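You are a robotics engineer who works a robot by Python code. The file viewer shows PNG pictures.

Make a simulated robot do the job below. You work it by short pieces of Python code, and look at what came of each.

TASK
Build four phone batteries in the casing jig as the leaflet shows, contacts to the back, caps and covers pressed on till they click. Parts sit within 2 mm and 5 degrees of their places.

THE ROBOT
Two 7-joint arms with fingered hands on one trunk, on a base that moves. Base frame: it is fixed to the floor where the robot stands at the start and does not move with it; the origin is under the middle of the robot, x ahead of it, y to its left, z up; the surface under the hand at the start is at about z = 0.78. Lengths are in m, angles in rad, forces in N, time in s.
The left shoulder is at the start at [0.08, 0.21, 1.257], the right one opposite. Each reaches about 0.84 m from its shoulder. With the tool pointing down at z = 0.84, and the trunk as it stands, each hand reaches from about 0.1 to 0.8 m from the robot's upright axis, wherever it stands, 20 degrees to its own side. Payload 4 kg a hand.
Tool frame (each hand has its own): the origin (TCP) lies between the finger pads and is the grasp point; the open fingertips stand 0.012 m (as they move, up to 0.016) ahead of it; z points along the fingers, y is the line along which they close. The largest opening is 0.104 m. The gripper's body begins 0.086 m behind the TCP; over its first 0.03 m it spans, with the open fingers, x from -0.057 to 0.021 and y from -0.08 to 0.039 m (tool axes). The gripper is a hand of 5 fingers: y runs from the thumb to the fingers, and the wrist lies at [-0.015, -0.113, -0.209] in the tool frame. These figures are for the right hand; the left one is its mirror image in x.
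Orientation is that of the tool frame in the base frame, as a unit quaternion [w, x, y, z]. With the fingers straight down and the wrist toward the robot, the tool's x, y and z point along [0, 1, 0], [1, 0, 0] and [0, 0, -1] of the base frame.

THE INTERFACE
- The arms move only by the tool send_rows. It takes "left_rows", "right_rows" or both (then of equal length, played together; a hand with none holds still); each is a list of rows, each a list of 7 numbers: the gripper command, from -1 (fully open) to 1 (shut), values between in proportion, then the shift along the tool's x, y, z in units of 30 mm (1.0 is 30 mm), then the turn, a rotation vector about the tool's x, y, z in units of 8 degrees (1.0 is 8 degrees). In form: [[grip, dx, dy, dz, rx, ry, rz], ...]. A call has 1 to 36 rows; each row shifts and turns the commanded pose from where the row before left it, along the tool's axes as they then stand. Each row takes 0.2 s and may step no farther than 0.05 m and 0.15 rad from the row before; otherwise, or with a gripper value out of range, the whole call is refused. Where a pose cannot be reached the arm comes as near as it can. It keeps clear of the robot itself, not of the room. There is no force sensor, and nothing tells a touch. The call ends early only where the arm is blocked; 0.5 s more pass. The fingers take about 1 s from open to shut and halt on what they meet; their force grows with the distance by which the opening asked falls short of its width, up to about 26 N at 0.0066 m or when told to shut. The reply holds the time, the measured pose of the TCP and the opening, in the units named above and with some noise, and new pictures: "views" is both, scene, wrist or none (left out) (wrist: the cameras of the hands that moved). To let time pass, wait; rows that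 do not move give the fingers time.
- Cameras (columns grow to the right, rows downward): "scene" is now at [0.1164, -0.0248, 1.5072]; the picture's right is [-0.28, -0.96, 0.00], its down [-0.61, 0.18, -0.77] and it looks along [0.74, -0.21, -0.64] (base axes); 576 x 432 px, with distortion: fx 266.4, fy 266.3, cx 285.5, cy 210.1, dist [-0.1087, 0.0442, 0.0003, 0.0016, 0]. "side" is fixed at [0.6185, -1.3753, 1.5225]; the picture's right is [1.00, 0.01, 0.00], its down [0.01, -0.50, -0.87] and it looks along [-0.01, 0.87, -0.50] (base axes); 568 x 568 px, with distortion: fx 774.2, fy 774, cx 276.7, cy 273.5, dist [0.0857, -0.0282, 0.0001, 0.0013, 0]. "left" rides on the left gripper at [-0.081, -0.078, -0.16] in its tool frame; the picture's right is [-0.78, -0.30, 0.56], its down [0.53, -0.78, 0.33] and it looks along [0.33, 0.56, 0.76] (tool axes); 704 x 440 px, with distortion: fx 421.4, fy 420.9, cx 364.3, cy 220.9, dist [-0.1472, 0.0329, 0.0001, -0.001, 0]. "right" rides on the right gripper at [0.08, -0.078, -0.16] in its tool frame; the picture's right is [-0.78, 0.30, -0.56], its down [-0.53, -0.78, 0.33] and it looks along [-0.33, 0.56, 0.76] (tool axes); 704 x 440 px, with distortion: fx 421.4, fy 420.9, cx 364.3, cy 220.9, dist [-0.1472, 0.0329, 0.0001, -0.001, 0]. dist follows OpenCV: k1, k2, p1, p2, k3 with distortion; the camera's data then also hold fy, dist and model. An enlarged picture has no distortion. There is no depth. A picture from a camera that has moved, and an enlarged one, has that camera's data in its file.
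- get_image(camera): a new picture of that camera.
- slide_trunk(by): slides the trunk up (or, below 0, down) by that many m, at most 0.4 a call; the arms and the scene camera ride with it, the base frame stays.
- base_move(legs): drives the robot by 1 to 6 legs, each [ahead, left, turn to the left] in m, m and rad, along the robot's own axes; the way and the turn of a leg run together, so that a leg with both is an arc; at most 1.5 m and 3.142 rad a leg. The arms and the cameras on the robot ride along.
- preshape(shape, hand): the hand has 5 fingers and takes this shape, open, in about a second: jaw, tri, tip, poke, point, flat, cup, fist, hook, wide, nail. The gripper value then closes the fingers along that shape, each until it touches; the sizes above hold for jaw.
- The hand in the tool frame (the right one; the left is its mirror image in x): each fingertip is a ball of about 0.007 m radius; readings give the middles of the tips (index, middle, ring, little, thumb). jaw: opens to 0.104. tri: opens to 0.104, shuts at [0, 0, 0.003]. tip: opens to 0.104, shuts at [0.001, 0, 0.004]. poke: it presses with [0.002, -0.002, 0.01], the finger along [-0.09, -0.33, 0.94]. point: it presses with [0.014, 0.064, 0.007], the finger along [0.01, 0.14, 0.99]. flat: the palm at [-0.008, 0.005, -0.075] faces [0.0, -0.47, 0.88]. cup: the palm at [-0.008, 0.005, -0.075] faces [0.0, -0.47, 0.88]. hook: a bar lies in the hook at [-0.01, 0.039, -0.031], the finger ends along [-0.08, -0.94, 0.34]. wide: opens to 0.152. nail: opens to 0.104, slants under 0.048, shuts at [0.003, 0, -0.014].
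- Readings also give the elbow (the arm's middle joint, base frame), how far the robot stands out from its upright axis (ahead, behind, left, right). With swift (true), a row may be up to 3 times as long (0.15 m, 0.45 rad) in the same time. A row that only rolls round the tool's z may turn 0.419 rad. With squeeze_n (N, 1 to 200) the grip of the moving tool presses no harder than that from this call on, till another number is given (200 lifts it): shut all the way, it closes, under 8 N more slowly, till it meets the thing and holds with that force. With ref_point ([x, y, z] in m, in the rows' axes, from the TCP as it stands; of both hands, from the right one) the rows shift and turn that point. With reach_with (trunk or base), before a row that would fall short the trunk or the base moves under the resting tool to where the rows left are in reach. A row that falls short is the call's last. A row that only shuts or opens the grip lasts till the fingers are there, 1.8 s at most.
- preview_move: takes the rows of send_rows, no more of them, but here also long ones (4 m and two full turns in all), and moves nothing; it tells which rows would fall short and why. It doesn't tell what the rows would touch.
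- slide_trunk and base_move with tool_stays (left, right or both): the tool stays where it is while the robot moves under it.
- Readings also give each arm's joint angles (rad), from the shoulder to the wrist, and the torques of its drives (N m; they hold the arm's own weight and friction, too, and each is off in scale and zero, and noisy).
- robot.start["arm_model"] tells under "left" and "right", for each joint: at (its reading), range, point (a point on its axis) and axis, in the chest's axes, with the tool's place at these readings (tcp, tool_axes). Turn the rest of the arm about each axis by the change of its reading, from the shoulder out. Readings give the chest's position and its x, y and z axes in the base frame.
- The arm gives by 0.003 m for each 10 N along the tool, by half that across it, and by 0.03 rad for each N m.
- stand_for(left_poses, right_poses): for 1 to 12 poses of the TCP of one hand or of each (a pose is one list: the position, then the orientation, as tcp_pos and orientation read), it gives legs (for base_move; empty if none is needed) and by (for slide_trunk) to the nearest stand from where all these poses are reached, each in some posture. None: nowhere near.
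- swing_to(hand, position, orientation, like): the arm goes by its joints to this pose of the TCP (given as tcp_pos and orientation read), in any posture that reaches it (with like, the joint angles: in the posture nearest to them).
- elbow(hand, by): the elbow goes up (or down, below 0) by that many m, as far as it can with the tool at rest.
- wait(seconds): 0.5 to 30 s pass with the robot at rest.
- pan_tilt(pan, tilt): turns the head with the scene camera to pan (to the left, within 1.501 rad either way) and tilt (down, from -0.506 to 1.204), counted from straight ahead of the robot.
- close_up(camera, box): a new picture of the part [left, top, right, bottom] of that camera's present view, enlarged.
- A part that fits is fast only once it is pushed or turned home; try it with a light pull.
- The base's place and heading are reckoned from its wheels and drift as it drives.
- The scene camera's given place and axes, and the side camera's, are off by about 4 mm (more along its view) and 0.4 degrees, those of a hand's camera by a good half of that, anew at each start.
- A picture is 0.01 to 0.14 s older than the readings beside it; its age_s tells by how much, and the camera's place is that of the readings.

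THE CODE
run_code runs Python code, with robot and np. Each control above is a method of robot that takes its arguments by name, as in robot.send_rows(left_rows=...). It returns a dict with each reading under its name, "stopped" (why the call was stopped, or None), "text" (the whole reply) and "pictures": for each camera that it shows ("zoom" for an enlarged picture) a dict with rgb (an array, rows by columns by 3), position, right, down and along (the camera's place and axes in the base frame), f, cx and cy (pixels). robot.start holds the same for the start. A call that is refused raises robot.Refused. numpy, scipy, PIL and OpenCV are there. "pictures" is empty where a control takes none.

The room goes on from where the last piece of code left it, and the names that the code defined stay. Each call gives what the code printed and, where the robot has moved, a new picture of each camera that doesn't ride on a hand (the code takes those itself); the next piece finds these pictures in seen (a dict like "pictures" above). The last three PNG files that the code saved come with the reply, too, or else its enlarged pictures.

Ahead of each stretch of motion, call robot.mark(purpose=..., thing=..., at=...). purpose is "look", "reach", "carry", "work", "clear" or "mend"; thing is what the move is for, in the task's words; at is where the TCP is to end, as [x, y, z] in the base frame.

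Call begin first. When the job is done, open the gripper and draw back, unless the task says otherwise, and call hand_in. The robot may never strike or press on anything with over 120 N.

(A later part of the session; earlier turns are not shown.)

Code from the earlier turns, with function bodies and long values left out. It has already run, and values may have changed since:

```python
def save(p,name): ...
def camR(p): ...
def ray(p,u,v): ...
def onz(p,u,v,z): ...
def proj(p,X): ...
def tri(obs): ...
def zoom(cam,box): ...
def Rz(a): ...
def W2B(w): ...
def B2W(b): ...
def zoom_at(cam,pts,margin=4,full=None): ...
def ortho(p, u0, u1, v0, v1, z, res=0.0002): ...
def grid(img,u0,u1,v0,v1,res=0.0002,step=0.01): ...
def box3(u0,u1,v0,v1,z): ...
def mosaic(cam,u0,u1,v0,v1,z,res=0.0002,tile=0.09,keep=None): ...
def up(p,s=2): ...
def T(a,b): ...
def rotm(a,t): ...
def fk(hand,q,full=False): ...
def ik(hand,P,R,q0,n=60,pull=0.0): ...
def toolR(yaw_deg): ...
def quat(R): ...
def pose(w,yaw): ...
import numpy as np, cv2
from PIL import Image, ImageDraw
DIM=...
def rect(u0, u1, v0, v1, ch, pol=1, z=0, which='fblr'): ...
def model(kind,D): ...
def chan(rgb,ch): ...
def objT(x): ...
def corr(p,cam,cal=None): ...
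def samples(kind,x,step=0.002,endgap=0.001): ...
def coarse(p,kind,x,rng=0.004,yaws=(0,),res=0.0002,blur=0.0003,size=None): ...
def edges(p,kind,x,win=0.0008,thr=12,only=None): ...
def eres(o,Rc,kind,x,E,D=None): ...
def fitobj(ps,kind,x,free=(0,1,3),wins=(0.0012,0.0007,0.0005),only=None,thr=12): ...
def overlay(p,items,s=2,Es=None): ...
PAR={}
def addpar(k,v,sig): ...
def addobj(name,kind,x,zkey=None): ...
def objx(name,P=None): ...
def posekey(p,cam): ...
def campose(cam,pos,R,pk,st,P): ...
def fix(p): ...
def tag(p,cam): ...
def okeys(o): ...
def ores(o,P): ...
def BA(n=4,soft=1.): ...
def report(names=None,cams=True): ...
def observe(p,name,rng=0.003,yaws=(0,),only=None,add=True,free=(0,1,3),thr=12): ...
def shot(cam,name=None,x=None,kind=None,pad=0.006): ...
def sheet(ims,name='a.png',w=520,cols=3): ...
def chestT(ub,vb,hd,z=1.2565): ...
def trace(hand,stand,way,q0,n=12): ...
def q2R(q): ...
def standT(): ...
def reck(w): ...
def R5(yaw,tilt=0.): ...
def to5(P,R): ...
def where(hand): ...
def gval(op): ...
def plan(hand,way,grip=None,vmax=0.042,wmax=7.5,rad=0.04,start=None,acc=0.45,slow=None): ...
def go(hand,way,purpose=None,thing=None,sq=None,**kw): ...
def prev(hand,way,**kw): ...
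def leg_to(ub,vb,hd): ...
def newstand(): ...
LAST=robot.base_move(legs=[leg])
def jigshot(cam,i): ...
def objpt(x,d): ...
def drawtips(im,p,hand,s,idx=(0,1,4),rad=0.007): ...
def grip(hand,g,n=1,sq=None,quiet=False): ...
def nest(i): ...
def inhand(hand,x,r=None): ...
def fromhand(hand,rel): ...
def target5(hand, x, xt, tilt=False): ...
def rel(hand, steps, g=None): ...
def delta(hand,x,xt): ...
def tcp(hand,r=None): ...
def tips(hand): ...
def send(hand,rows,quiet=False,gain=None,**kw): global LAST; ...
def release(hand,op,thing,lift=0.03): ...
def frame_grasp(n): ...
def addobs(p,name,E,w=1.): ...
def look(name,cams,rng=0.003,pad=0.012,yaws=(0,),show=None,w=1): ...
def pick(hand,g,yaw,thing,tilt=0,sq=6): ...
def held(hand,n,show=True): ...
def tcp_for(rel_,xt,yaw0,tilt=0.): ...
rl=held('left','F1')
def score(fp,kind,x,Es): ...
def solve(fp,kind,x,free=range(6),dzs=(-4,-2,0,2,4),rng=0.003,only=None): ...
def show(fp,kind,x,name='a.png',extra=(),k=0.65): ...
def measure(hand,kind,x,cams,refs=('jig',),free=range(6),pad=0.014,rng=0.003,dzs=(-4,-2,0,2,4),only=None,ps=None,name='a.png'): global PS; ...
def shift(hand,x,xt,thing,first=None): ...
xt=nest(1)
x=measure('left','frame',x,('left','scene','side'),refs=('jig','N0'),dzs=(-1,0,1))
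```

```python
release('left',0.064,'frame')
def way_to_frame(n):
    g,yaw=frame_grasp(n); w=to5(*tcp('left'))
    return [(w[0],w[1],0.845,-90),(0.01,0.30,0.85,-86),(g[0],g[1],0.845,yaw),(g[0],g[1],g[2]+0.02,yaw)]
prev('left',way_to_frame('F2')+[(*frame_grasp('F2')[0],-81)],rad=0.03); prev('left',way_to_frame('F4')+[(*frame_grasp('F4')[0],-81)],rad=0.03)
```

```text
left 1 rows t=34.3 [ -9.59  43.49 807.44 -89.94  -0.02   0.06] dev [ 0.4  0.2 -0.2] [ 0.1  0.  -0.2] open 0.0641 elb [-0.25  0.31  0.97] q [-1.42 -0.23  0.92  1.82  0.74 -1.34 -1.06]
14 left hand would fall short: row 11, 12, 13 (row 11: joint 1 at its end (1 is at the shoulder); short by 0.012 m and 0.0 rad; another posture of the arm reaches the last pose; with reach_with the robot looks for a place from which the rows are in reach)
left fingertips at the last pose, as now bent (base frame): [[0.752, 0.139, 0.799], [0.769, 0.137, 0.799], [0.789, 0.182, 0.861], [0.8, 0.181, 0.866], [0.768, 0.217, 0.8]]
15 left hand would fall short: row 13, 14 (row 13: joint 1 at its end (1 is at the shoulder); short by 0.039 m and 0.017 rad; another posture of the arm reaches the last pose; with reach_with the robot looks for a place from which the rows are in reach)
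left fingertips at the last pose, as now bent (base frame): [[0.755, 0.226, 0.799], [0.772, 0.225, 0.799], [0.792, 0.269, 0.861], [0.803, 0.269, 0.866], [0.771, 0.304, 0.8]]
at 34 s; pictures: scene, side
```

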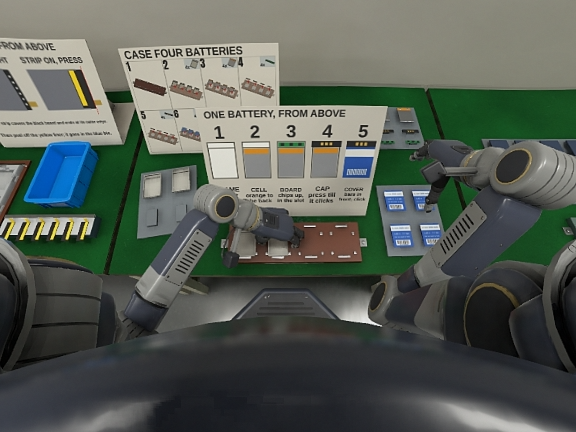

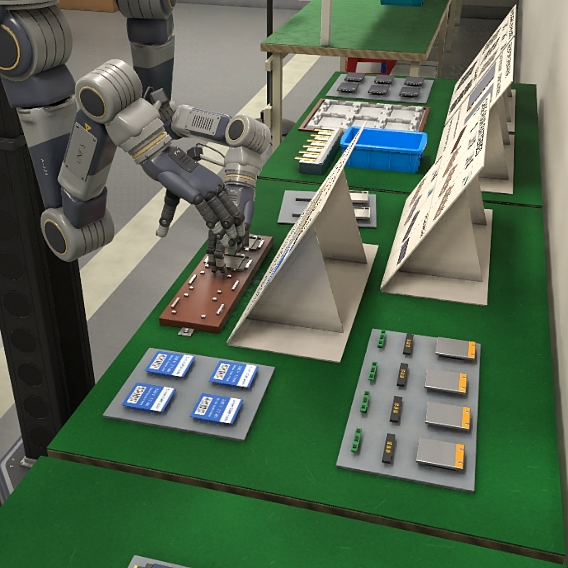

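```python
def ok(hand,way,**kw):
    rows=plan(hand,way,**kw); t=robot.preview_move(**{hand+'_rows':rows[:36]})['text']; return len(rows),t.split('\n')[0][:110]
w=to5(*tcp('left'))
for n in ('F2','F4'):
  g,yaw=frame_grasp(n)
  for mid in [[(0.02,0.28,0.85,-60)],[(0.02,0.28,0.85,-40)],[(0.02,0.12,0.86,-50),(0.04,0.30,0.86,-45)],[(0.02,0.28,0.85,-50),(0.14,0.33,0.85,-50)],[(0.02,0.28,0.85,-30),(0.14,0.33,0.85,-40)],[(0.02,0.28,0.85,-10),(0.14,0.33,0.85,-30)]]:
    print(n,mid,ok('left',[(w[0],w[1],0.845,-90)]+mid+[(g[0],g[1],0.845,yaw),(*g,yaw)],rad=0.03))
```

```text
F2 [(0.02, 0.28, 0.85, -60)] (14, 'every row is in reach')
F2 [(0.02, 0.28, 0.85, -40)] (16, 'every row is in reach')
F2 [(0.02, 0.12, 0.86, -50), (0.04, 0.3, 0.86, -45)] (18, 'every row is in reach')
F2 [(0.02, 0.28, 0.85, -50), (0.14, 0.33, 0.85, -50)] (17, 'every row is in reach')
F2 [(0.02, 0.28, 0.85, -30), (0.14, 0.33, 0.85, -40)] (20, 'every row is in reach')
F2 [(0.02, 0.28, 0.85, -10), (0.14, 0.33, 0.85, -30)] (24, 'every row is in reach')
F4 [(0.02, 0.28, 0.85, -60)] (15, 'every row is in reach')
F4 [(0.02, 0.28, 0.85, -40)] (16, 'every row is in reach')
F4 [(0.02, 0.12, 0.86, -50), (0.04, 0.3, 0.86, -45)] (18, 'every row is in reach')
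F4 [(0.02, 0.28, 0.85, -50), (0.14, 0.33, 0.85, -50)] (17, 'every row is in reach')
F4 [(0.02, 0.28, 0.85, -30), (0.14, 0.33, 0.85, -40)] (20, 'every row is in reach')
F4 [(0.02, 0.28, 0.85, -10), (0.14, 0.33, 0.85, -30)] (24, 'every row is in reach')
at 34 s; pictures: scene, side
```

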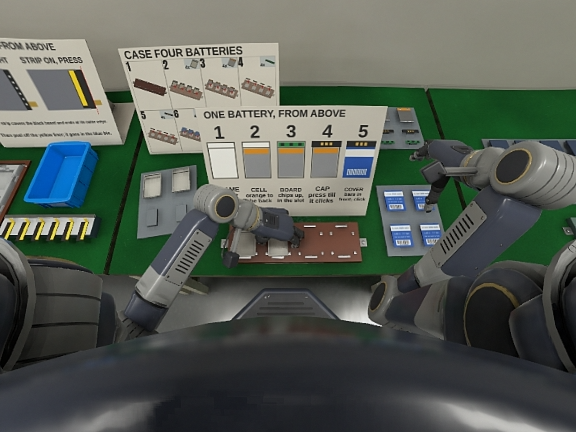

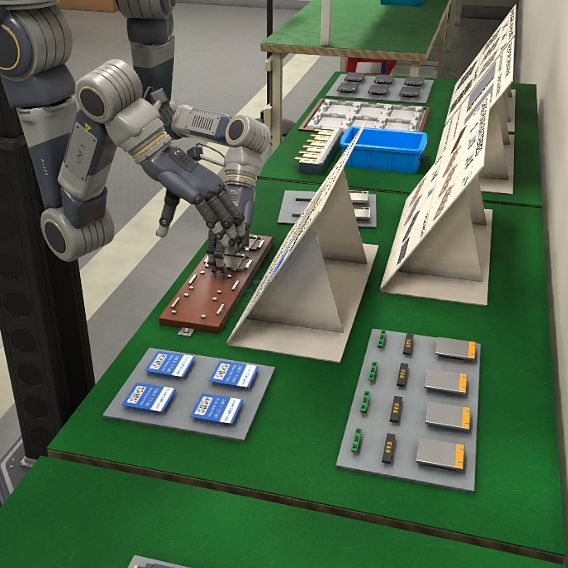

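```python
g,yaw=frame_grasp('F2')
go('left',[(w[0],w[1],0.845,-90),(0.02,0.28,0.85,-55),(g[0],g[1],0.845,yaw),(g[0],g[1],g[2]+0.02,yaw)],'reach','frame',grip=gval(0.066),rad=0.03)
addobj('N1','frame',np.r_[nest(1)[:2],0.8030,0],'seat'); ims=[]
look('F2',['left'],show=ims); look('N1',['scene','side'],show=ims)
BA(5,soft=5); report(['F2','N0','N1','jig'],cams=False); sheet(ims); print(where('left'))
```

```text
left 13 rows t=40.1 [184.58 332.92 823.3  -80.9   -0.03  -0.07] dev [ 1.7 -0.2  1.3] [-0.2 -0.1  0.4] open 0.0662 elb [-0.1   0.35  1.01] q [ 0.72  0.64 -0.42  1.    0.89 -1.72 -1.72]
  F2 left [-0.4 -0.3  0.  -0.3] (220, 0.045)
  N1 scene [-0.1  0.1  0.   1.9] (274, 0.05)
  N1 side [0.1 0.2 0.  1. ] (259, 0.045)
F2 [187.2 333.8 800.5] 9.24 +- [0.6 0.6 1.5] [('le', 274, 0.02), ('sc', 184, 0.05), ('sc', 274, 0.04), ('le', 135, 0.02), ('sc', 274, 0.08), ('le', 220, 0.04)]
N0 [ -4.2 128.7 802.6] 0.14 +- [0.5 0.5 1.5] [('le', 48, 0.03), ('sc', 130, 0.06), ('le', 54, 0.03), ('sc', 141, 0.04), ('le', 48, 0.02), ('sc', 129, 0.05)]
N1 [ -3.9  44.4 802.6] 0.1 +- [0.5 0.5 1.5] [('sc', 274, 0.05), ('si', 259, 0.04)]
jig [ -3.9   1.7 801.9] 0.07 +- [0.5 0.5 1.5] [('sc', 159, 0.09), ('le', 72, 0.11), ('sc', 161, 0.09), ('le', 69, 0.14), ('sc', 151, 0.11), ('sc', 252, 0.08)]
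[184.56 332.98 823.3  -80.9   -0.03  -0.07]
at 40 s; pictures: scene, side, a.png
```

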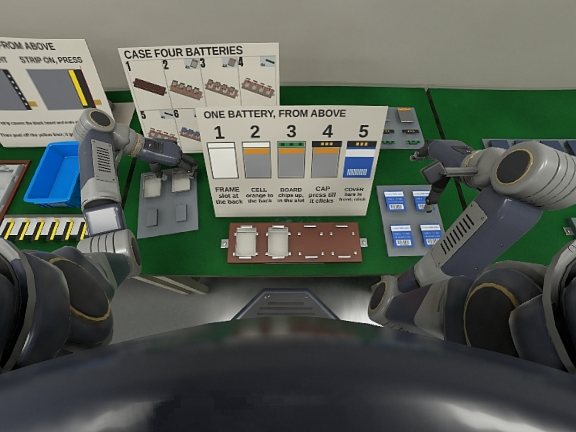

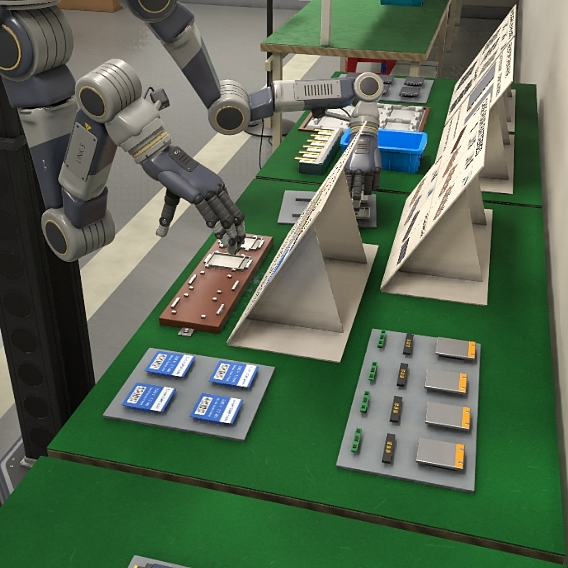

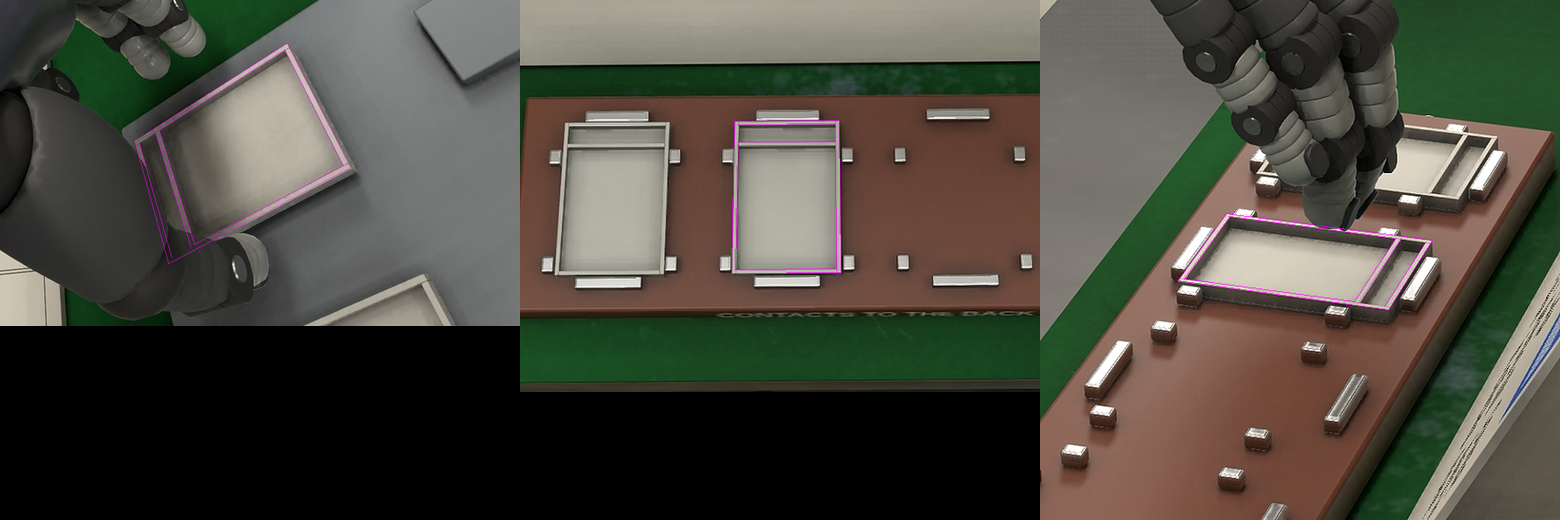

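```python
def slide_z(hand,rl,z):
    c=np.array([-0.081 if hand=='left' else 0.081,-0.078,-0.16]); t=rl[1]; return rl[0],c+(t-c)*(z-c[2])/(t[2]-c[2])
def carry_frame(n,i):
    global rl
    g,yaw=frame_grasp(n); g[2]+=0.0003; pick('left',g,yaw,'frame'); rl=slide_z('left',held('left',n,show=False),0.0012); print(rl[1]*1000)
    assert 0.044<LAST['left_gripper_width']<0.052
    xt=nest(i); xt[2]=0.8125; t=tcp_for(rl,xt,-90)
    way=[(g[0],g[1],0.845,yaw),(-0.005,0.30,0.85,-87),(t[0],t[1],0.845,t[3]),t]
    print(ok('left',way,rad=0.025,slow=0.25)); return way
way=carry_frame('F2',2)
assert 'every' in ok('left',way,rad=0.025,slow=0.25)[1]
go('left',way,'carry','frame',rad=0.025,slow=0.25)
x=measure('left','frame',fromhand('left',rl),('left','scene','side'),refs=('jig','N1')); print(nest(2)*1000,inhand('left',x)[1]*1000)
```

```text
left 5 rows t=42.5 [183.26 333.1  802.39 -80.9   -0.03  -0.07] dev [ 0. -0. -1.] [-0.2 -0.1  0.4] open 0.0485 elb [-0.1   0.35  1.  ] q [ 0.71  0.62 -0.42  0.96  0.88 -1.67 -1.76]
 held [ 0.2  0.9  0.  -7.8] (150, 0.083)
[ 4.3209 -1.0227  1.2   ]
(17, 'every row is in reach')
left 17 rows t=48.1 [ -8.55 -42.22 813.63 -89.86   0.06   0.04] dev [-0.5 -0.6 -0.1] [ 0.1  0.2 -0.2] open 0.047 elb [-0.11  0.35  1.  ] q [ 0.67  0.55 -1.78  1.7   0.82 -0.99 -0.5 ]
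frame u v z [ -3.41 -41.6  811.26] yaw,tilts [ 0.27  0.45 -0.6 ] [('left', 139, 0.05), ('scene', 115, 0.05), ('side', 159, 0.06)]
[ -3.8251 -40.7466 801.9726   1.4806] [ 5.1891 -0.5899  2.3718]
at 48 s; pictures: scene, side, a.png
```

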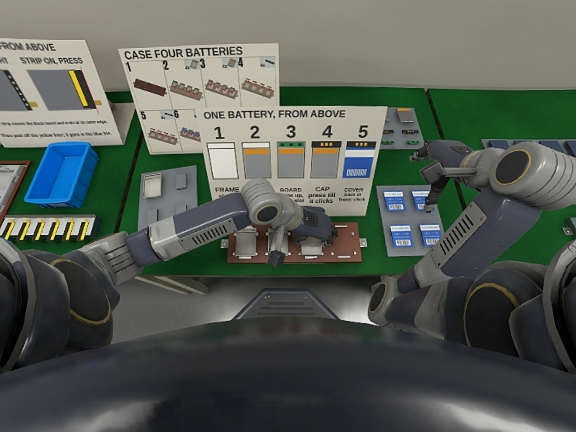

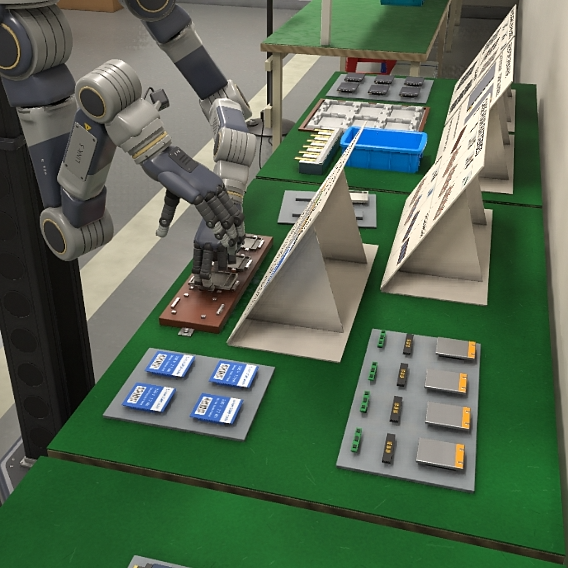

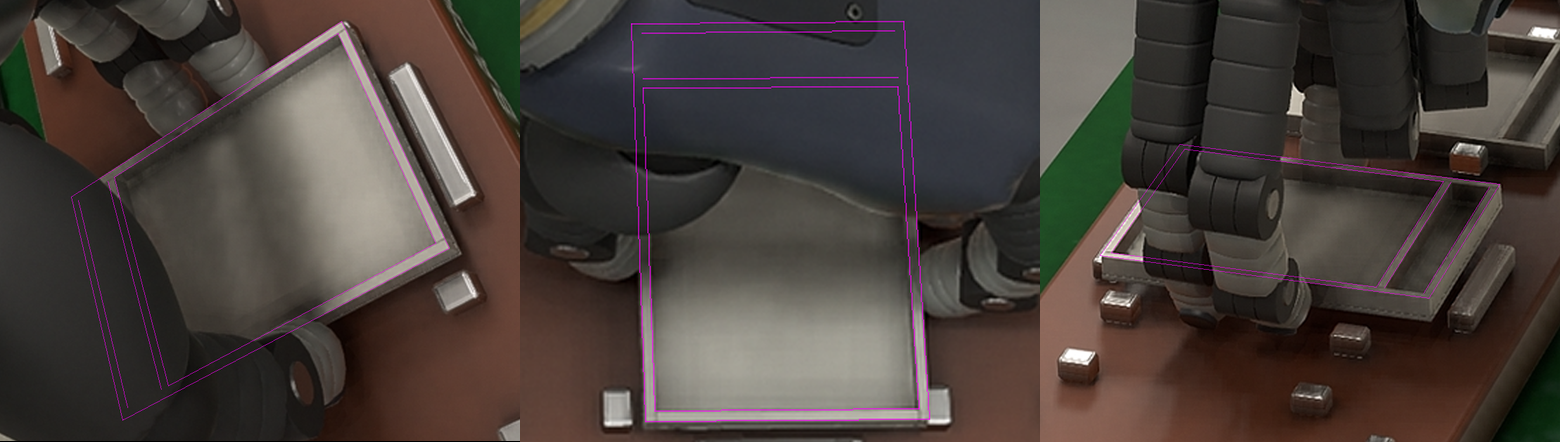

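```python
xt=nest(2); xt[2]=0.8056; x=shift('left',x,xt,'frame',first=-0.0005)
x=measure('left','frame',x,('left','scene','side'),refs=('jig','N1'),dzs=(-1,0,1)); print(nest(2)*1000)
```

```text
left 4 rows t=49.3 [ -8.74 -41.62 808.06 -90.12   0.08  -0.  ] dev [ 0.7 -0.7  0.2] [-0.1  0.1  0.3] open 0.047 elb [-0.11  0.35  1.01] q [ 0.68  0.55 -1.8   1.69  0.83 -0.98 -0.52]
frame u v z [ -4.34 -40.89 807.02] yaw,tilts [-0.23  0.34  0.39] [('left', 134, 0.05), ('scene', 115, 0.06), ('side', 166, 0.03)]
[ -3.8968 -40.8029 801.8868   1.2957]
at 49 s; pictures: scene, side, a.png
```

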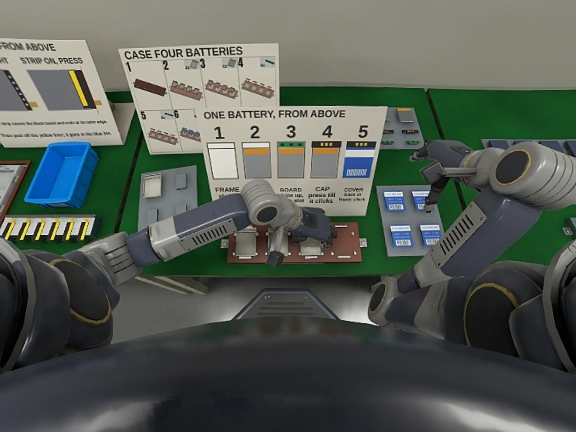

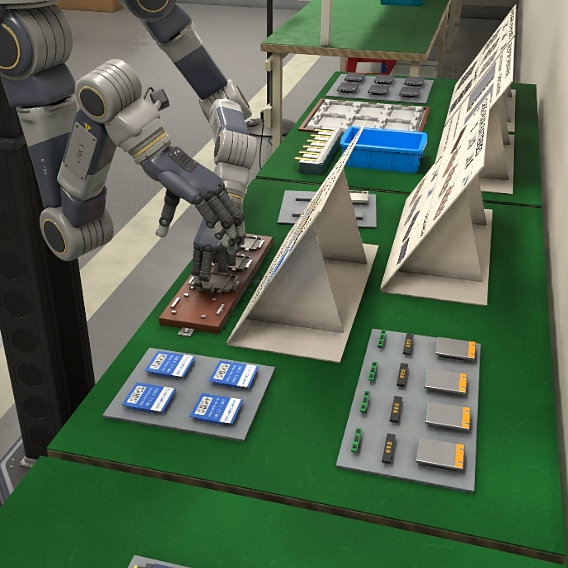

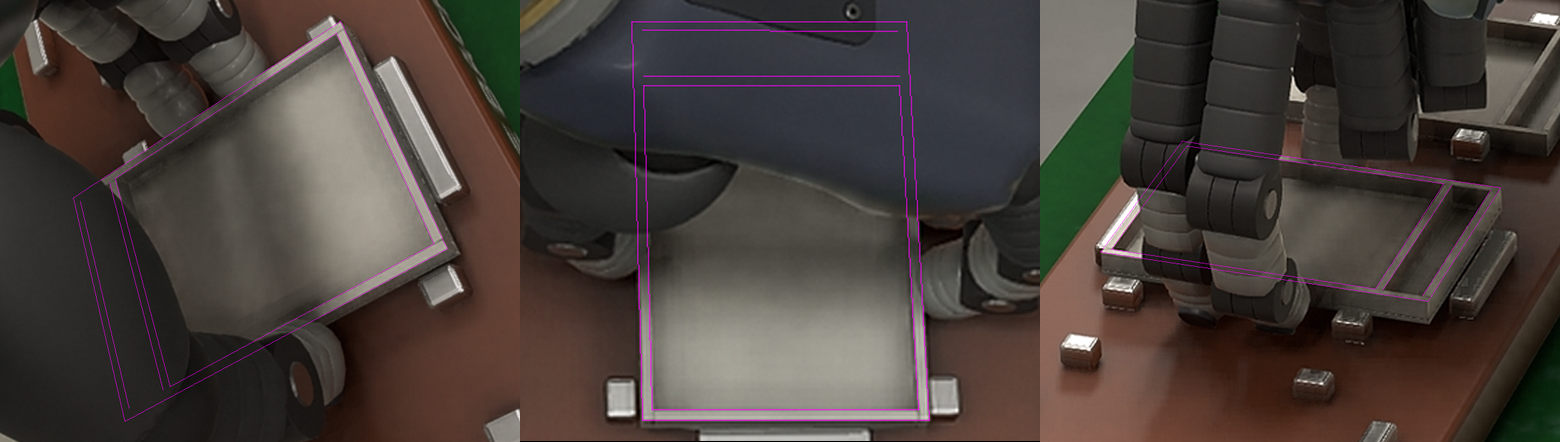

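```python
xt=nest(2); xt[2]=0.8056; xt[3]=x[3]; x=shift('left',x,xt,'frame')
x=measure('left','frame',x,('left','scene','side'),refs=('jig','N1'),dzs=(-1,0,1)); print(nest(2)*1000)
```

```text
left 2 rows t=49.9 [ -8.25 -41.96 807.22 -90.17   0.1   -0.03] dev [ 0.  -1.   1.5] [-0.1  0.   0.2] open 0.0469 elb [-0.11  0.35  1.01] q [ 0.68  0.55 -1.8   1.69  0.84 -0.97 -0.52]
frame u v z [ -4.43 -41.01 806.83] yaw,tilts [-0.17  0.17  0.66] [('left', 137, 0.05), ('scene', 116, 0.05), ('side', 166, 0.04)]
[ -3.9244 -40.869  801.8204   1.2259]
at 50 s; pictures: scene, side, a.png
```

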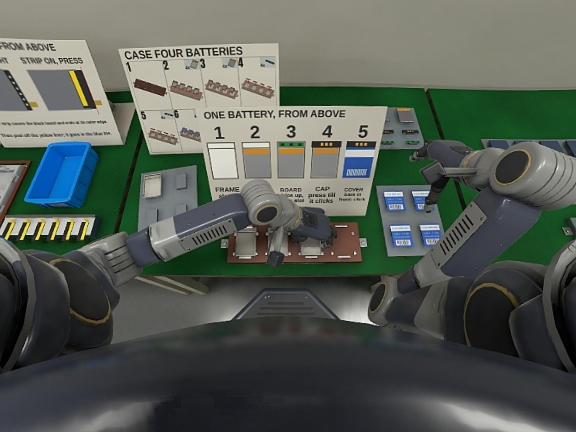

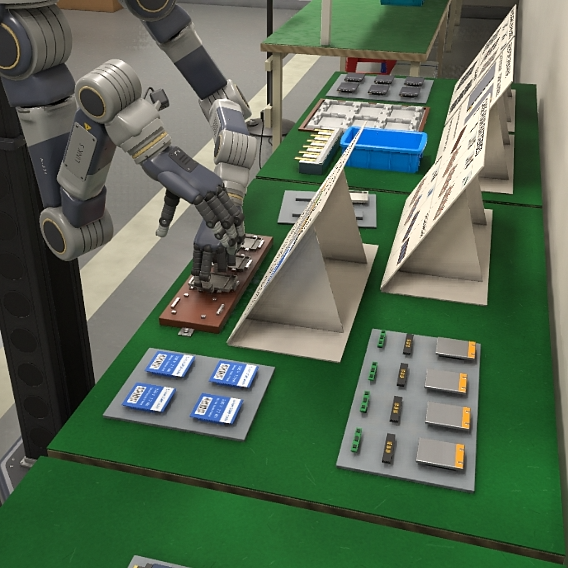

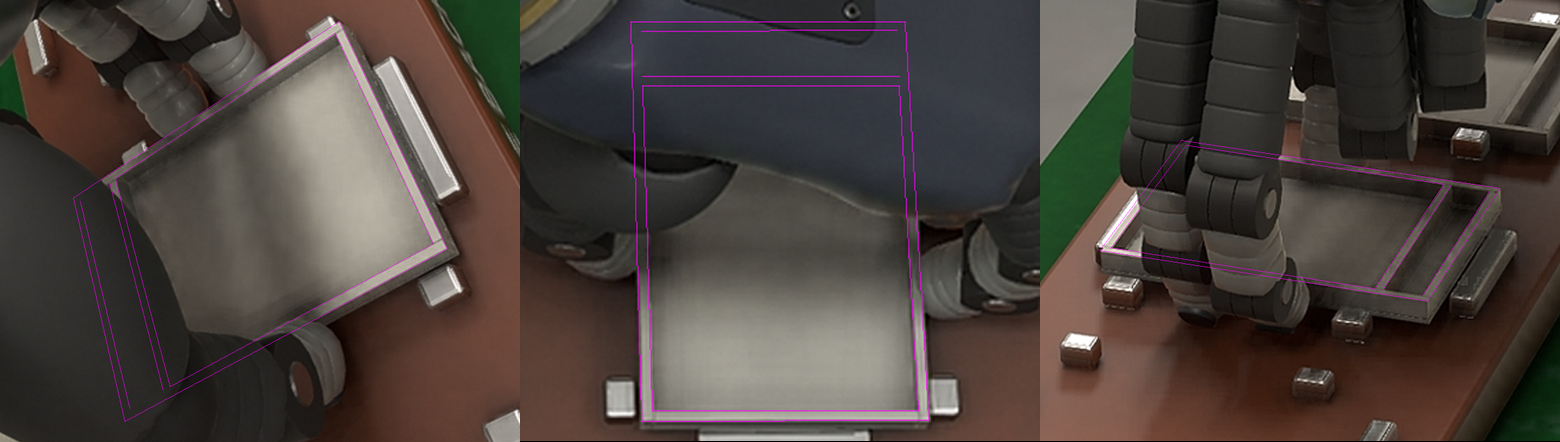

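```python
robot.mark(purpose='mend',thing='frame',at=reck(to5(*tcp('left'))[:3]))
send('left',rel('left',[(0.0003,0,0.0015),(0.0003,0,0),(0,0,-0.0008)]))
x=measure('left','frame',x,('left','scene','side'),refs=('jig','N1'),dzs=(-1,0,1)); print(nest(2)*1000)
```

```text
left 3 rows t=50.8 [ -8.07 -41.85 808.03 -90.21   0.11  -0.08] dev [-1.1  0.3  0.3] [-0.2  0.   0.1] open 0.0462 elb [-0.11  0.35  1.  ] q [ 0.68  0.55 -1.79  1.69  0.84 -0.97 -0.52]
frame u v z [ -3.95 -41.06 806.66] yaw,tilts [-0.68  0.53  1.09] [('left', 137, 0.05), ('scene', 114, 0.06), ('side', 166, 0.05)]
[ -3.9373 -40.9296 801.7778   1.1833]
at 51 s; pictures: scene, side, a.png
```

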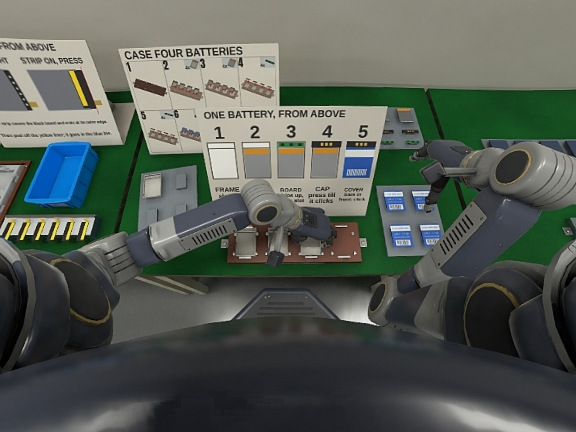

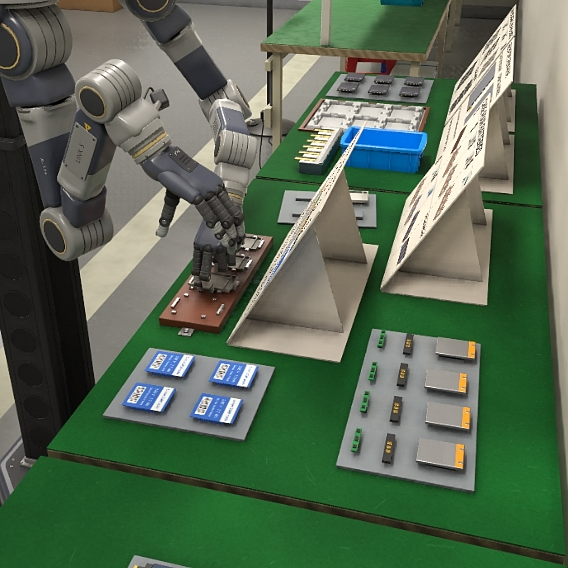

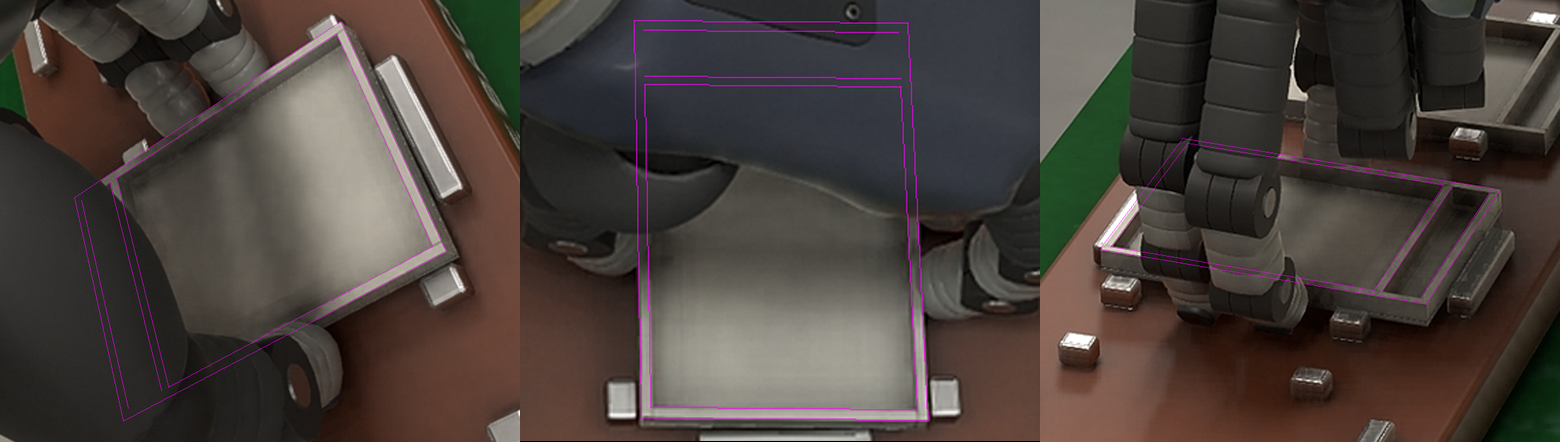

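```python
def camtcp(hand,p):
    # TCP pose as the pictures give it (free of the readings' noise)
    o,R=campose(hand,np.array(p['position']),camR(p),posekey(p,hand),p['st'],PAR)
    o0,R0=campose(hand,np.array(p['position']),camR(p),None,p['st'],PAR); P,Rt=tcp(hand,LAST)
    D=R@R0.T; return o+D@(P-o0),D@Rt
P,R=camtcp('left',PS[0]); print(to5(P,R)*1000,R.T@(W2B(x[:3])-P)*1000); print(B2W(np.array(LAST['left_fingertips'])@R.T+P)*1000); print(LAST['left_joint torques'])
p=fix(PS[2]); im=overlay(p,[],3); c=proj(p,W2B(x[:3]))[0]*3; im.crop((c[0]-500,c[1]-250,c[0]+500,c[1]+350)).save('a.png')
p=tag(zoom_at('left',box3(-0.05,-0.035,-0.075,-0.005,0.803),full=fix(tag(robot.get_image(camera='left')['pictures']['left'],'left'))),'left'); Image.fromarray(up(p)).save('b.png')
p=fix(PS[1]); im=overlay(p,[],4); c=proj(p,W2B(x[:3]+[-0.03,0,0]))[0]*4; im.crop((c[0]-500,c[1]-250,c[0]+500,c[1]+250)).save('c.png')
```

```text
[    -8.3701    -41.0486    808.2326 -90288.882     182.4105] [ 4.4136 -0.0122  1.5914]
[[-17.3038 -70.3153 803.8804]
 [  0.5907 -71.3048 804.1397]
 [ 16.2408 -36.9016 874.3003]
 [ 28.3368 -34.7503 879.0331]
 [ -7.3928  -7.4596 805.6482]]
[-1.09, 5.56, 2.83, 4.5, -0.16, 0.61, 0.01]
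at 51 s; pictures: a.png, b.png, c.png
```

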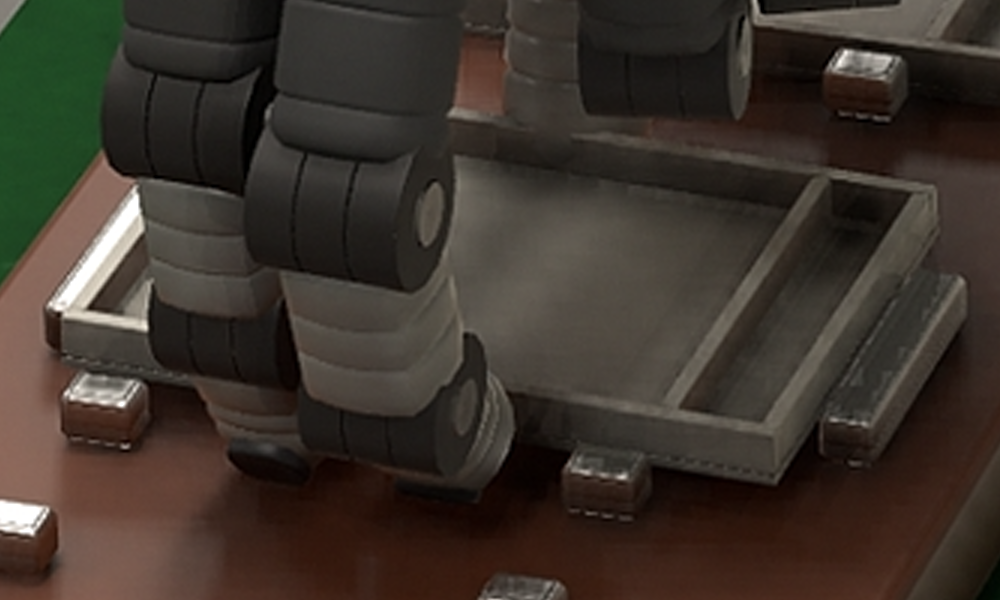

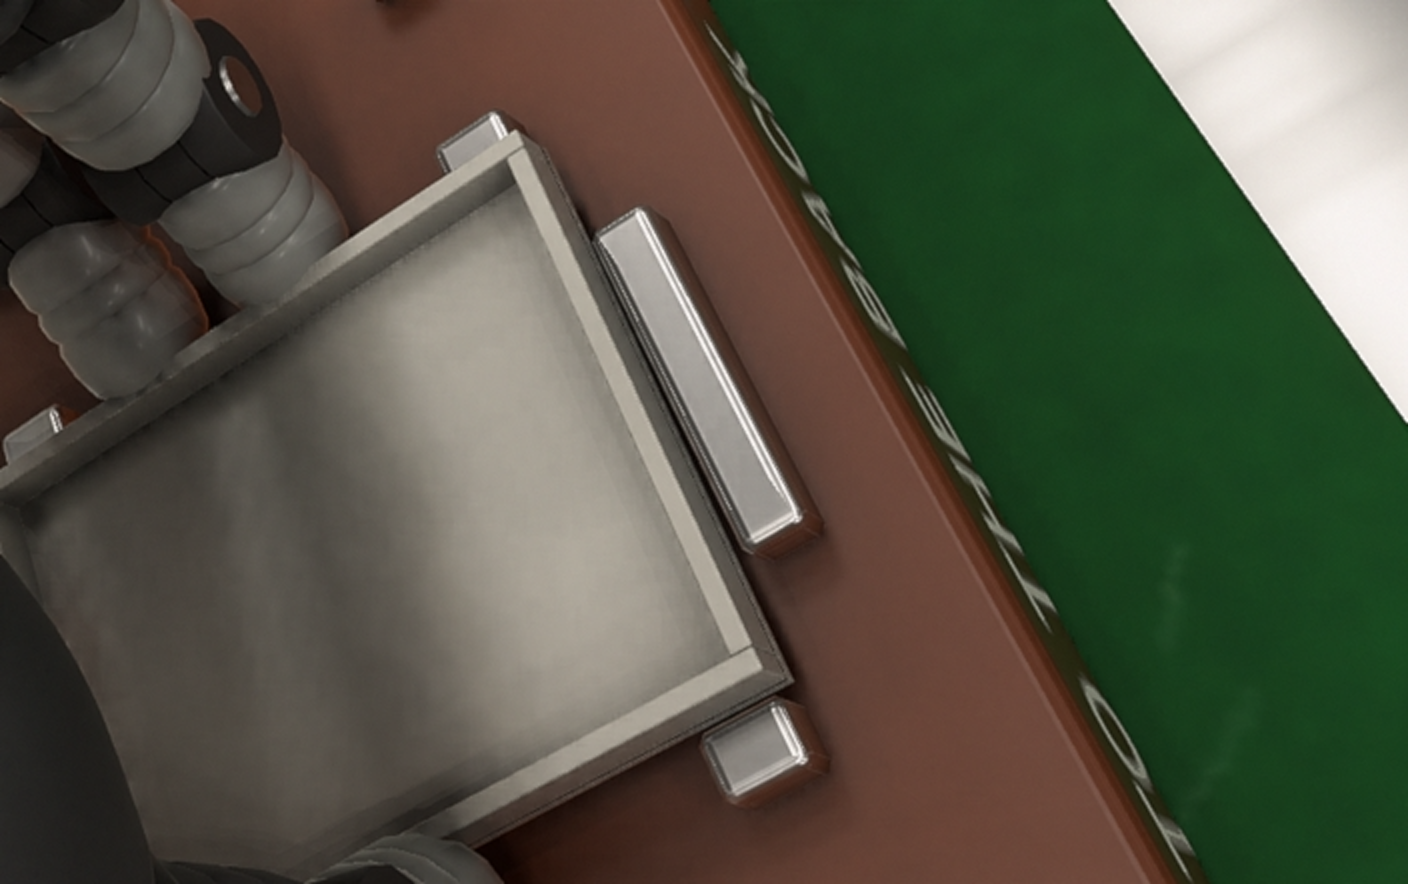

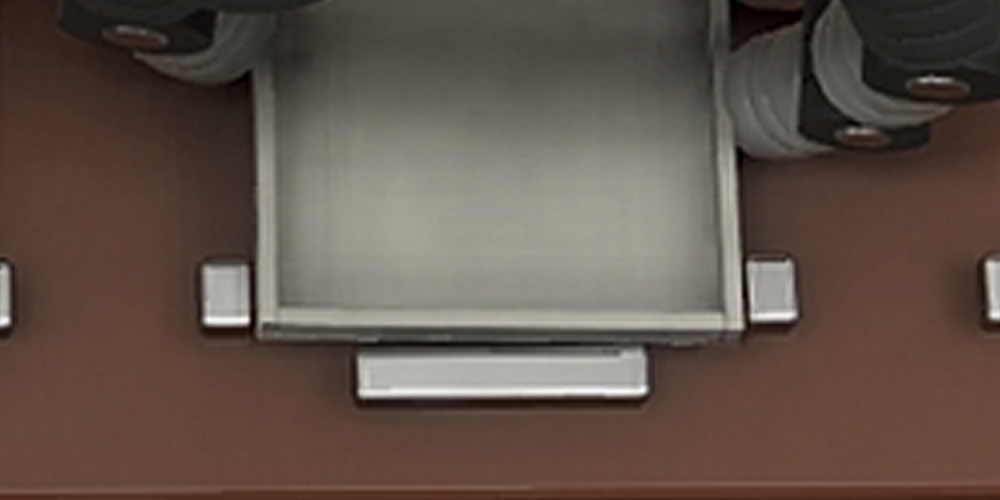

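```python
w=to5(*tcp('left')); robot.mark(purpose='clear',thing='frame',at=reck(w[:3]))
send('left',rel('left',[(0,0,0.0004)],g=gval(0.064))+[[gval(0.064),0,0,0,0,0,0]])
x=measure('left','frame',np.r_[nest(2)[:2],0.8027,0],('left','scene','side'),refs=('jig','N1'),dzs=(0,2)); print(nest(2)*1000)
g,yaw=frame_grasp('F4'); w=to5(*tcp('left'))
way=[(w[0],w[1],0.845,-90),(0.0,0.27,0.85,-80),(g[0],g[1],0.845,yaw),(g[0],g[1],g[2]+0.02,yaw)]
print(ok('left',way+[(*g,yaw)],rad=0.03))
```

```text
left 2 rows t=52.5 [ -8.19 -42.62 807.86 -90.2    0.11  -0.06] dev [-0.4 -1.9 -1.4] [ 0.1  0.  -0. ] open 0.0575 elb [-0.11  0.35  1.  ] q [ 0.67  0.55 -1.79  1.69  0.83 -0.98 -0.52]
frame u v z [ -3.86 -41.22 802.45] yaw,tilts [ 0.18 -0.06  0.07] [('left', 148, 0.3), ('scene', 123, 0.08), ('side', 178, 0.04)]
[ -3.9594 -40.9429 801.7765   1.1646]
(17, 'every row is in reach')
at 52 s; pictures: scene, side, a.png
```

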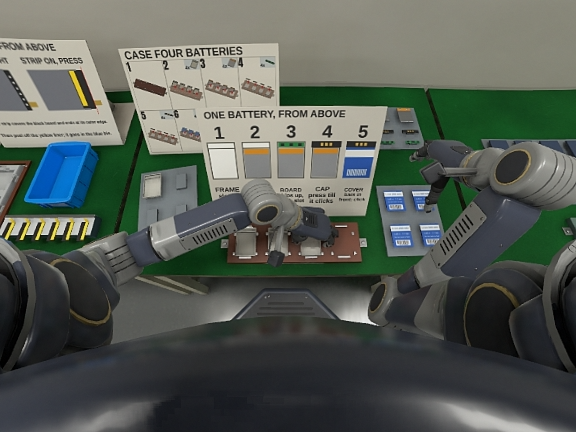

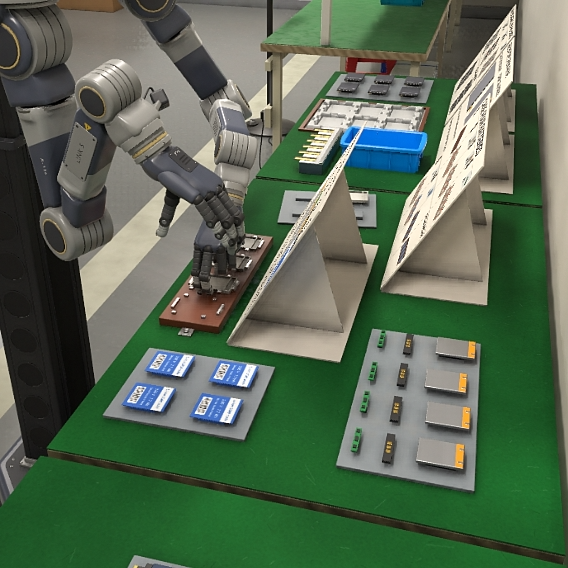

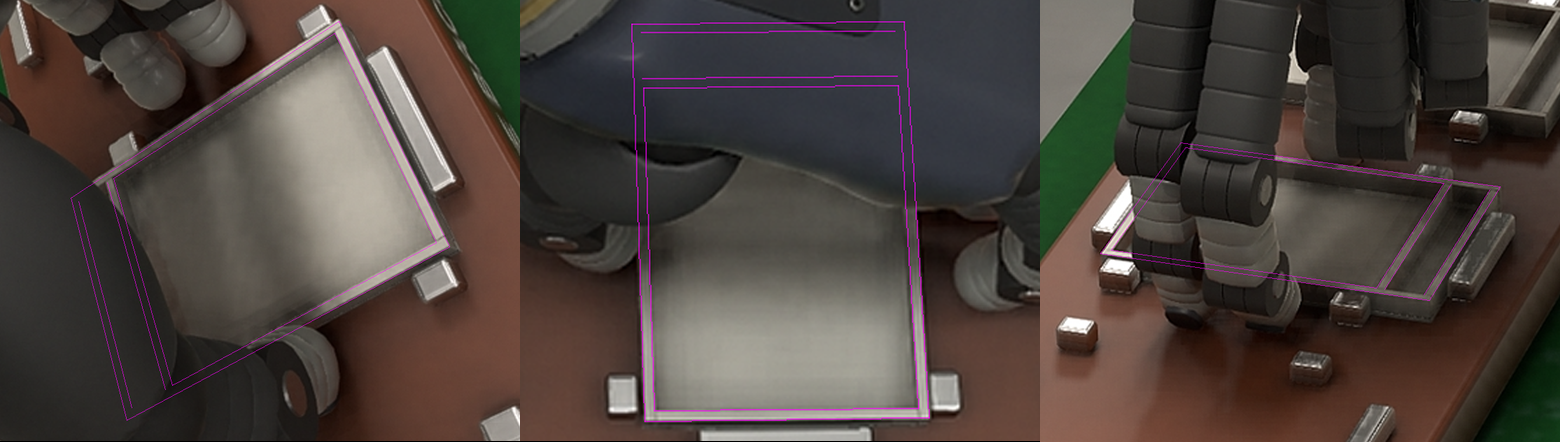

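```python
go('left',way,'reach','frame',grip=gval(0.066),rad=0.03,acc=0.3)
addobj('N2','frame',np.r_[nest(2)[:2],0.8027,0],'seat'); ims=[]
look('F4',['left'],show=ims); look('N2',['scene','side'],show=ims)
BA(5,soft=5); report(['F4','N0','N1','N2','jig'],cams=False); sheet(ims); print(where('left'))
```

```text
left 17 rows t=57.0 [163.88 419.32 822.5  -80.76  -0.     0.  ] dev [-1.3  1.1  0.3] [-0.   0.  -0.2] open 0.0651 elb [-0.13  0.49  1.12] q [ 1.13  1.11 -1.61  0.83  1.9  -1.35 -1.83]
  F4 left [-0.3  0.9  0.  -0.4] (208, 0.043)
  N2 scene [ 0.2 -0.5  0.   2. ] (274, 0.042)
  N2 side [ 0.1 -0.3  0.   1.7] (259, 0.039)
F4 [168.8 419.4 800. ] 9.19 +- [0.6 0.5 1.5] [('le', 182, 0.02), ('sc', 274, 0.05), ('le', 274, 0.04), ('le', 274, 0.05), ('le', 208, 0.05)]
N0 [ -4.2 128.6 802.3] 0.15 +- [0.5 0.5 1.5] [('le', 48, 0.03), ('sc', 130, 0.07), ('le', 54, 0.02), ('sc', 141, 0.04), ('le', 48, 0.02), ('sc', 129, 0.06)]
N1 [ -4.1  44.2 802.3] 0.09 +- [0.5 0.5 1.5] [('le', 49, 0.02), ('sc', 161, 0.05), ('le', 49, 0.02), ('sc', 163, 0.05), ('le', 48, 0.02), ('sc', 167, 0.05)]
N2 [ -3.8 -41.3 802.3] 0.13 +- [0.5 0.5 1.5] [('sc', 274, 0.05), ('si', 259, 0.04)]
jig [ -4.    1.5 801.6] 0.08 +- [0.5 0.5 1.5] [('sc', 148, 0.12), ('le', 76, 0.1), ('sc', 148, 0.11), ('le', 75, 0.16), ('sc', 151, 0.12), ('sc', 252, 0.13)]
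[163.96 419.36 822.5  -80.76  -0.     0.  ]
at 57 s; pictures: scene, side, a.png
```

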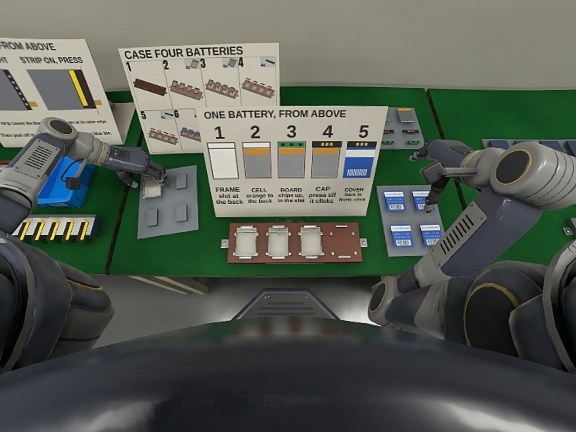

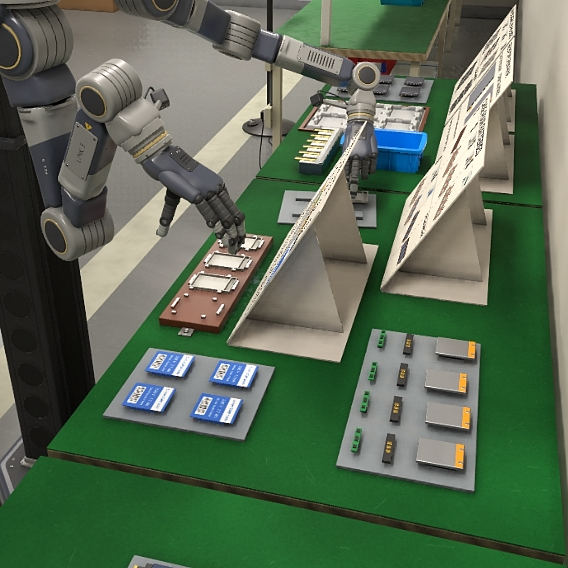

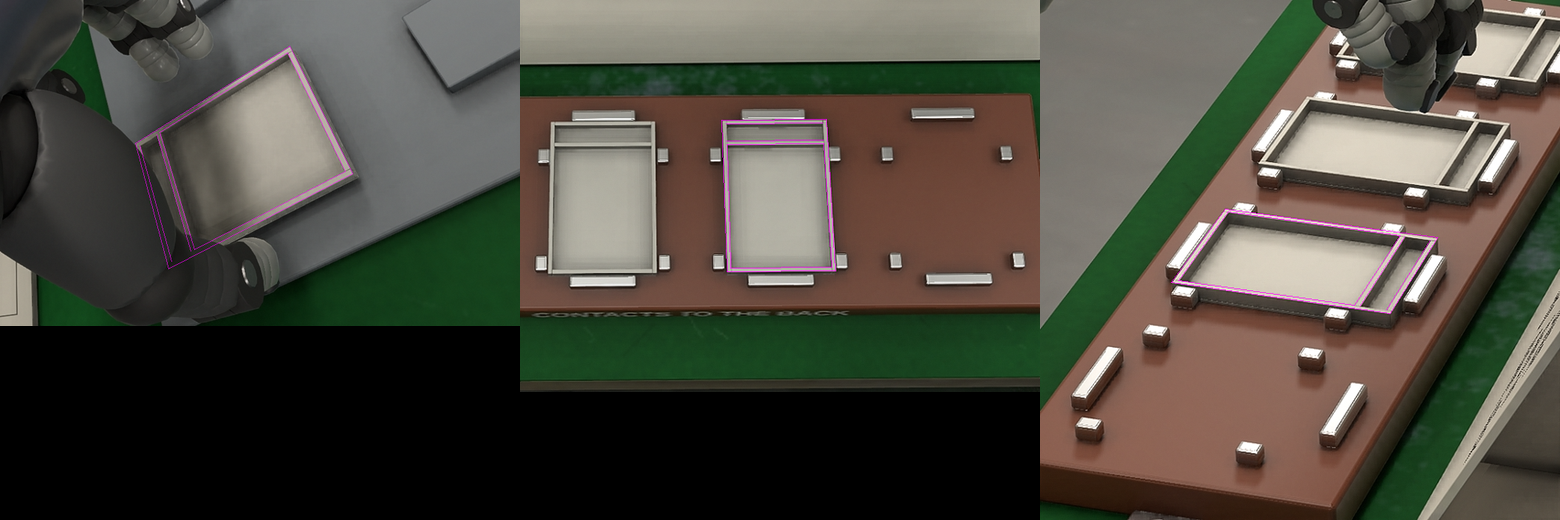

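```python
def frame_grasp(n):
    x=objx(n); g=objpt(x,[-0.004,0,0]); g[2]=x[2]+0.0029; return g,np.degrees(x[3])-90
way=carry_frame('F4',3); way[1]=(-0.005,0.27,0.85,-87); way[-1][2]+=0.001
assert 'every' in ok('left',way,rad=0.025,slow=0.25)[1]
go('left',way,'carry','frame',rad=0.025,slow=0.25)
x=measure('left','frame',fromhand('left',rl),('left','scene','side'),refs=('jig','N2')); print(nest(3)*1000)
P,R=camtcp('left',PS[0]); print(R.T@(W2B(x[:3])-P)*1000); print(B2W(np.array(LAST['left_fingertips'])@R.T+P)[[0,1,4]]*1000)
```

```text
left 5 rows t=59.6 [164.63 418.95 802.5  -80.76  -0.03  -0.  ] dev [-0.5  0.5 -1.7] [-0.  -0.1 -0.2] open 0.0466 elb [-0.12  0.48  1.11] q [ 1.1   1.08 -1.6   0.76  1.89 -1.33 -1.87]
 held [  0.5   1.7   0.  -12.1] (148, 0.075)
[ 5.0838 -1.0888  1.2   ]
(20, 'every row is in reach')
left 20 rows t=64.5 [  -8.55 -127.46  813.72  -88.98    0.03    0.07] dev [ 0.4 -0.5 -1.4] [ 0.2  0.1 -0.3] open 0.0466 elb [-0.06  0.28  1.01] q [ 0.16  0.58 -1.49  1.52  0.75 -0.95 -0.28]
frame u v z [  -4.94 -126.61  811.74] yaw,tilts [0.58 0.22 0.22] [('left', 142, 0.13), ('scene', 117, 0.1), ('side', 169, 0.04)]
[  -3.7685 -125.9194  801.7079    1.4778]
[ 3.9379 -1.1326  1.4687]
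[[ -17.7962 -158.1164  808.5839]
 [   0.0992 -157.7343  809.3957]
 [ -10.9626  -94.5587  809.8167]]
at 65 s; pictures: scene, side, a.png
```

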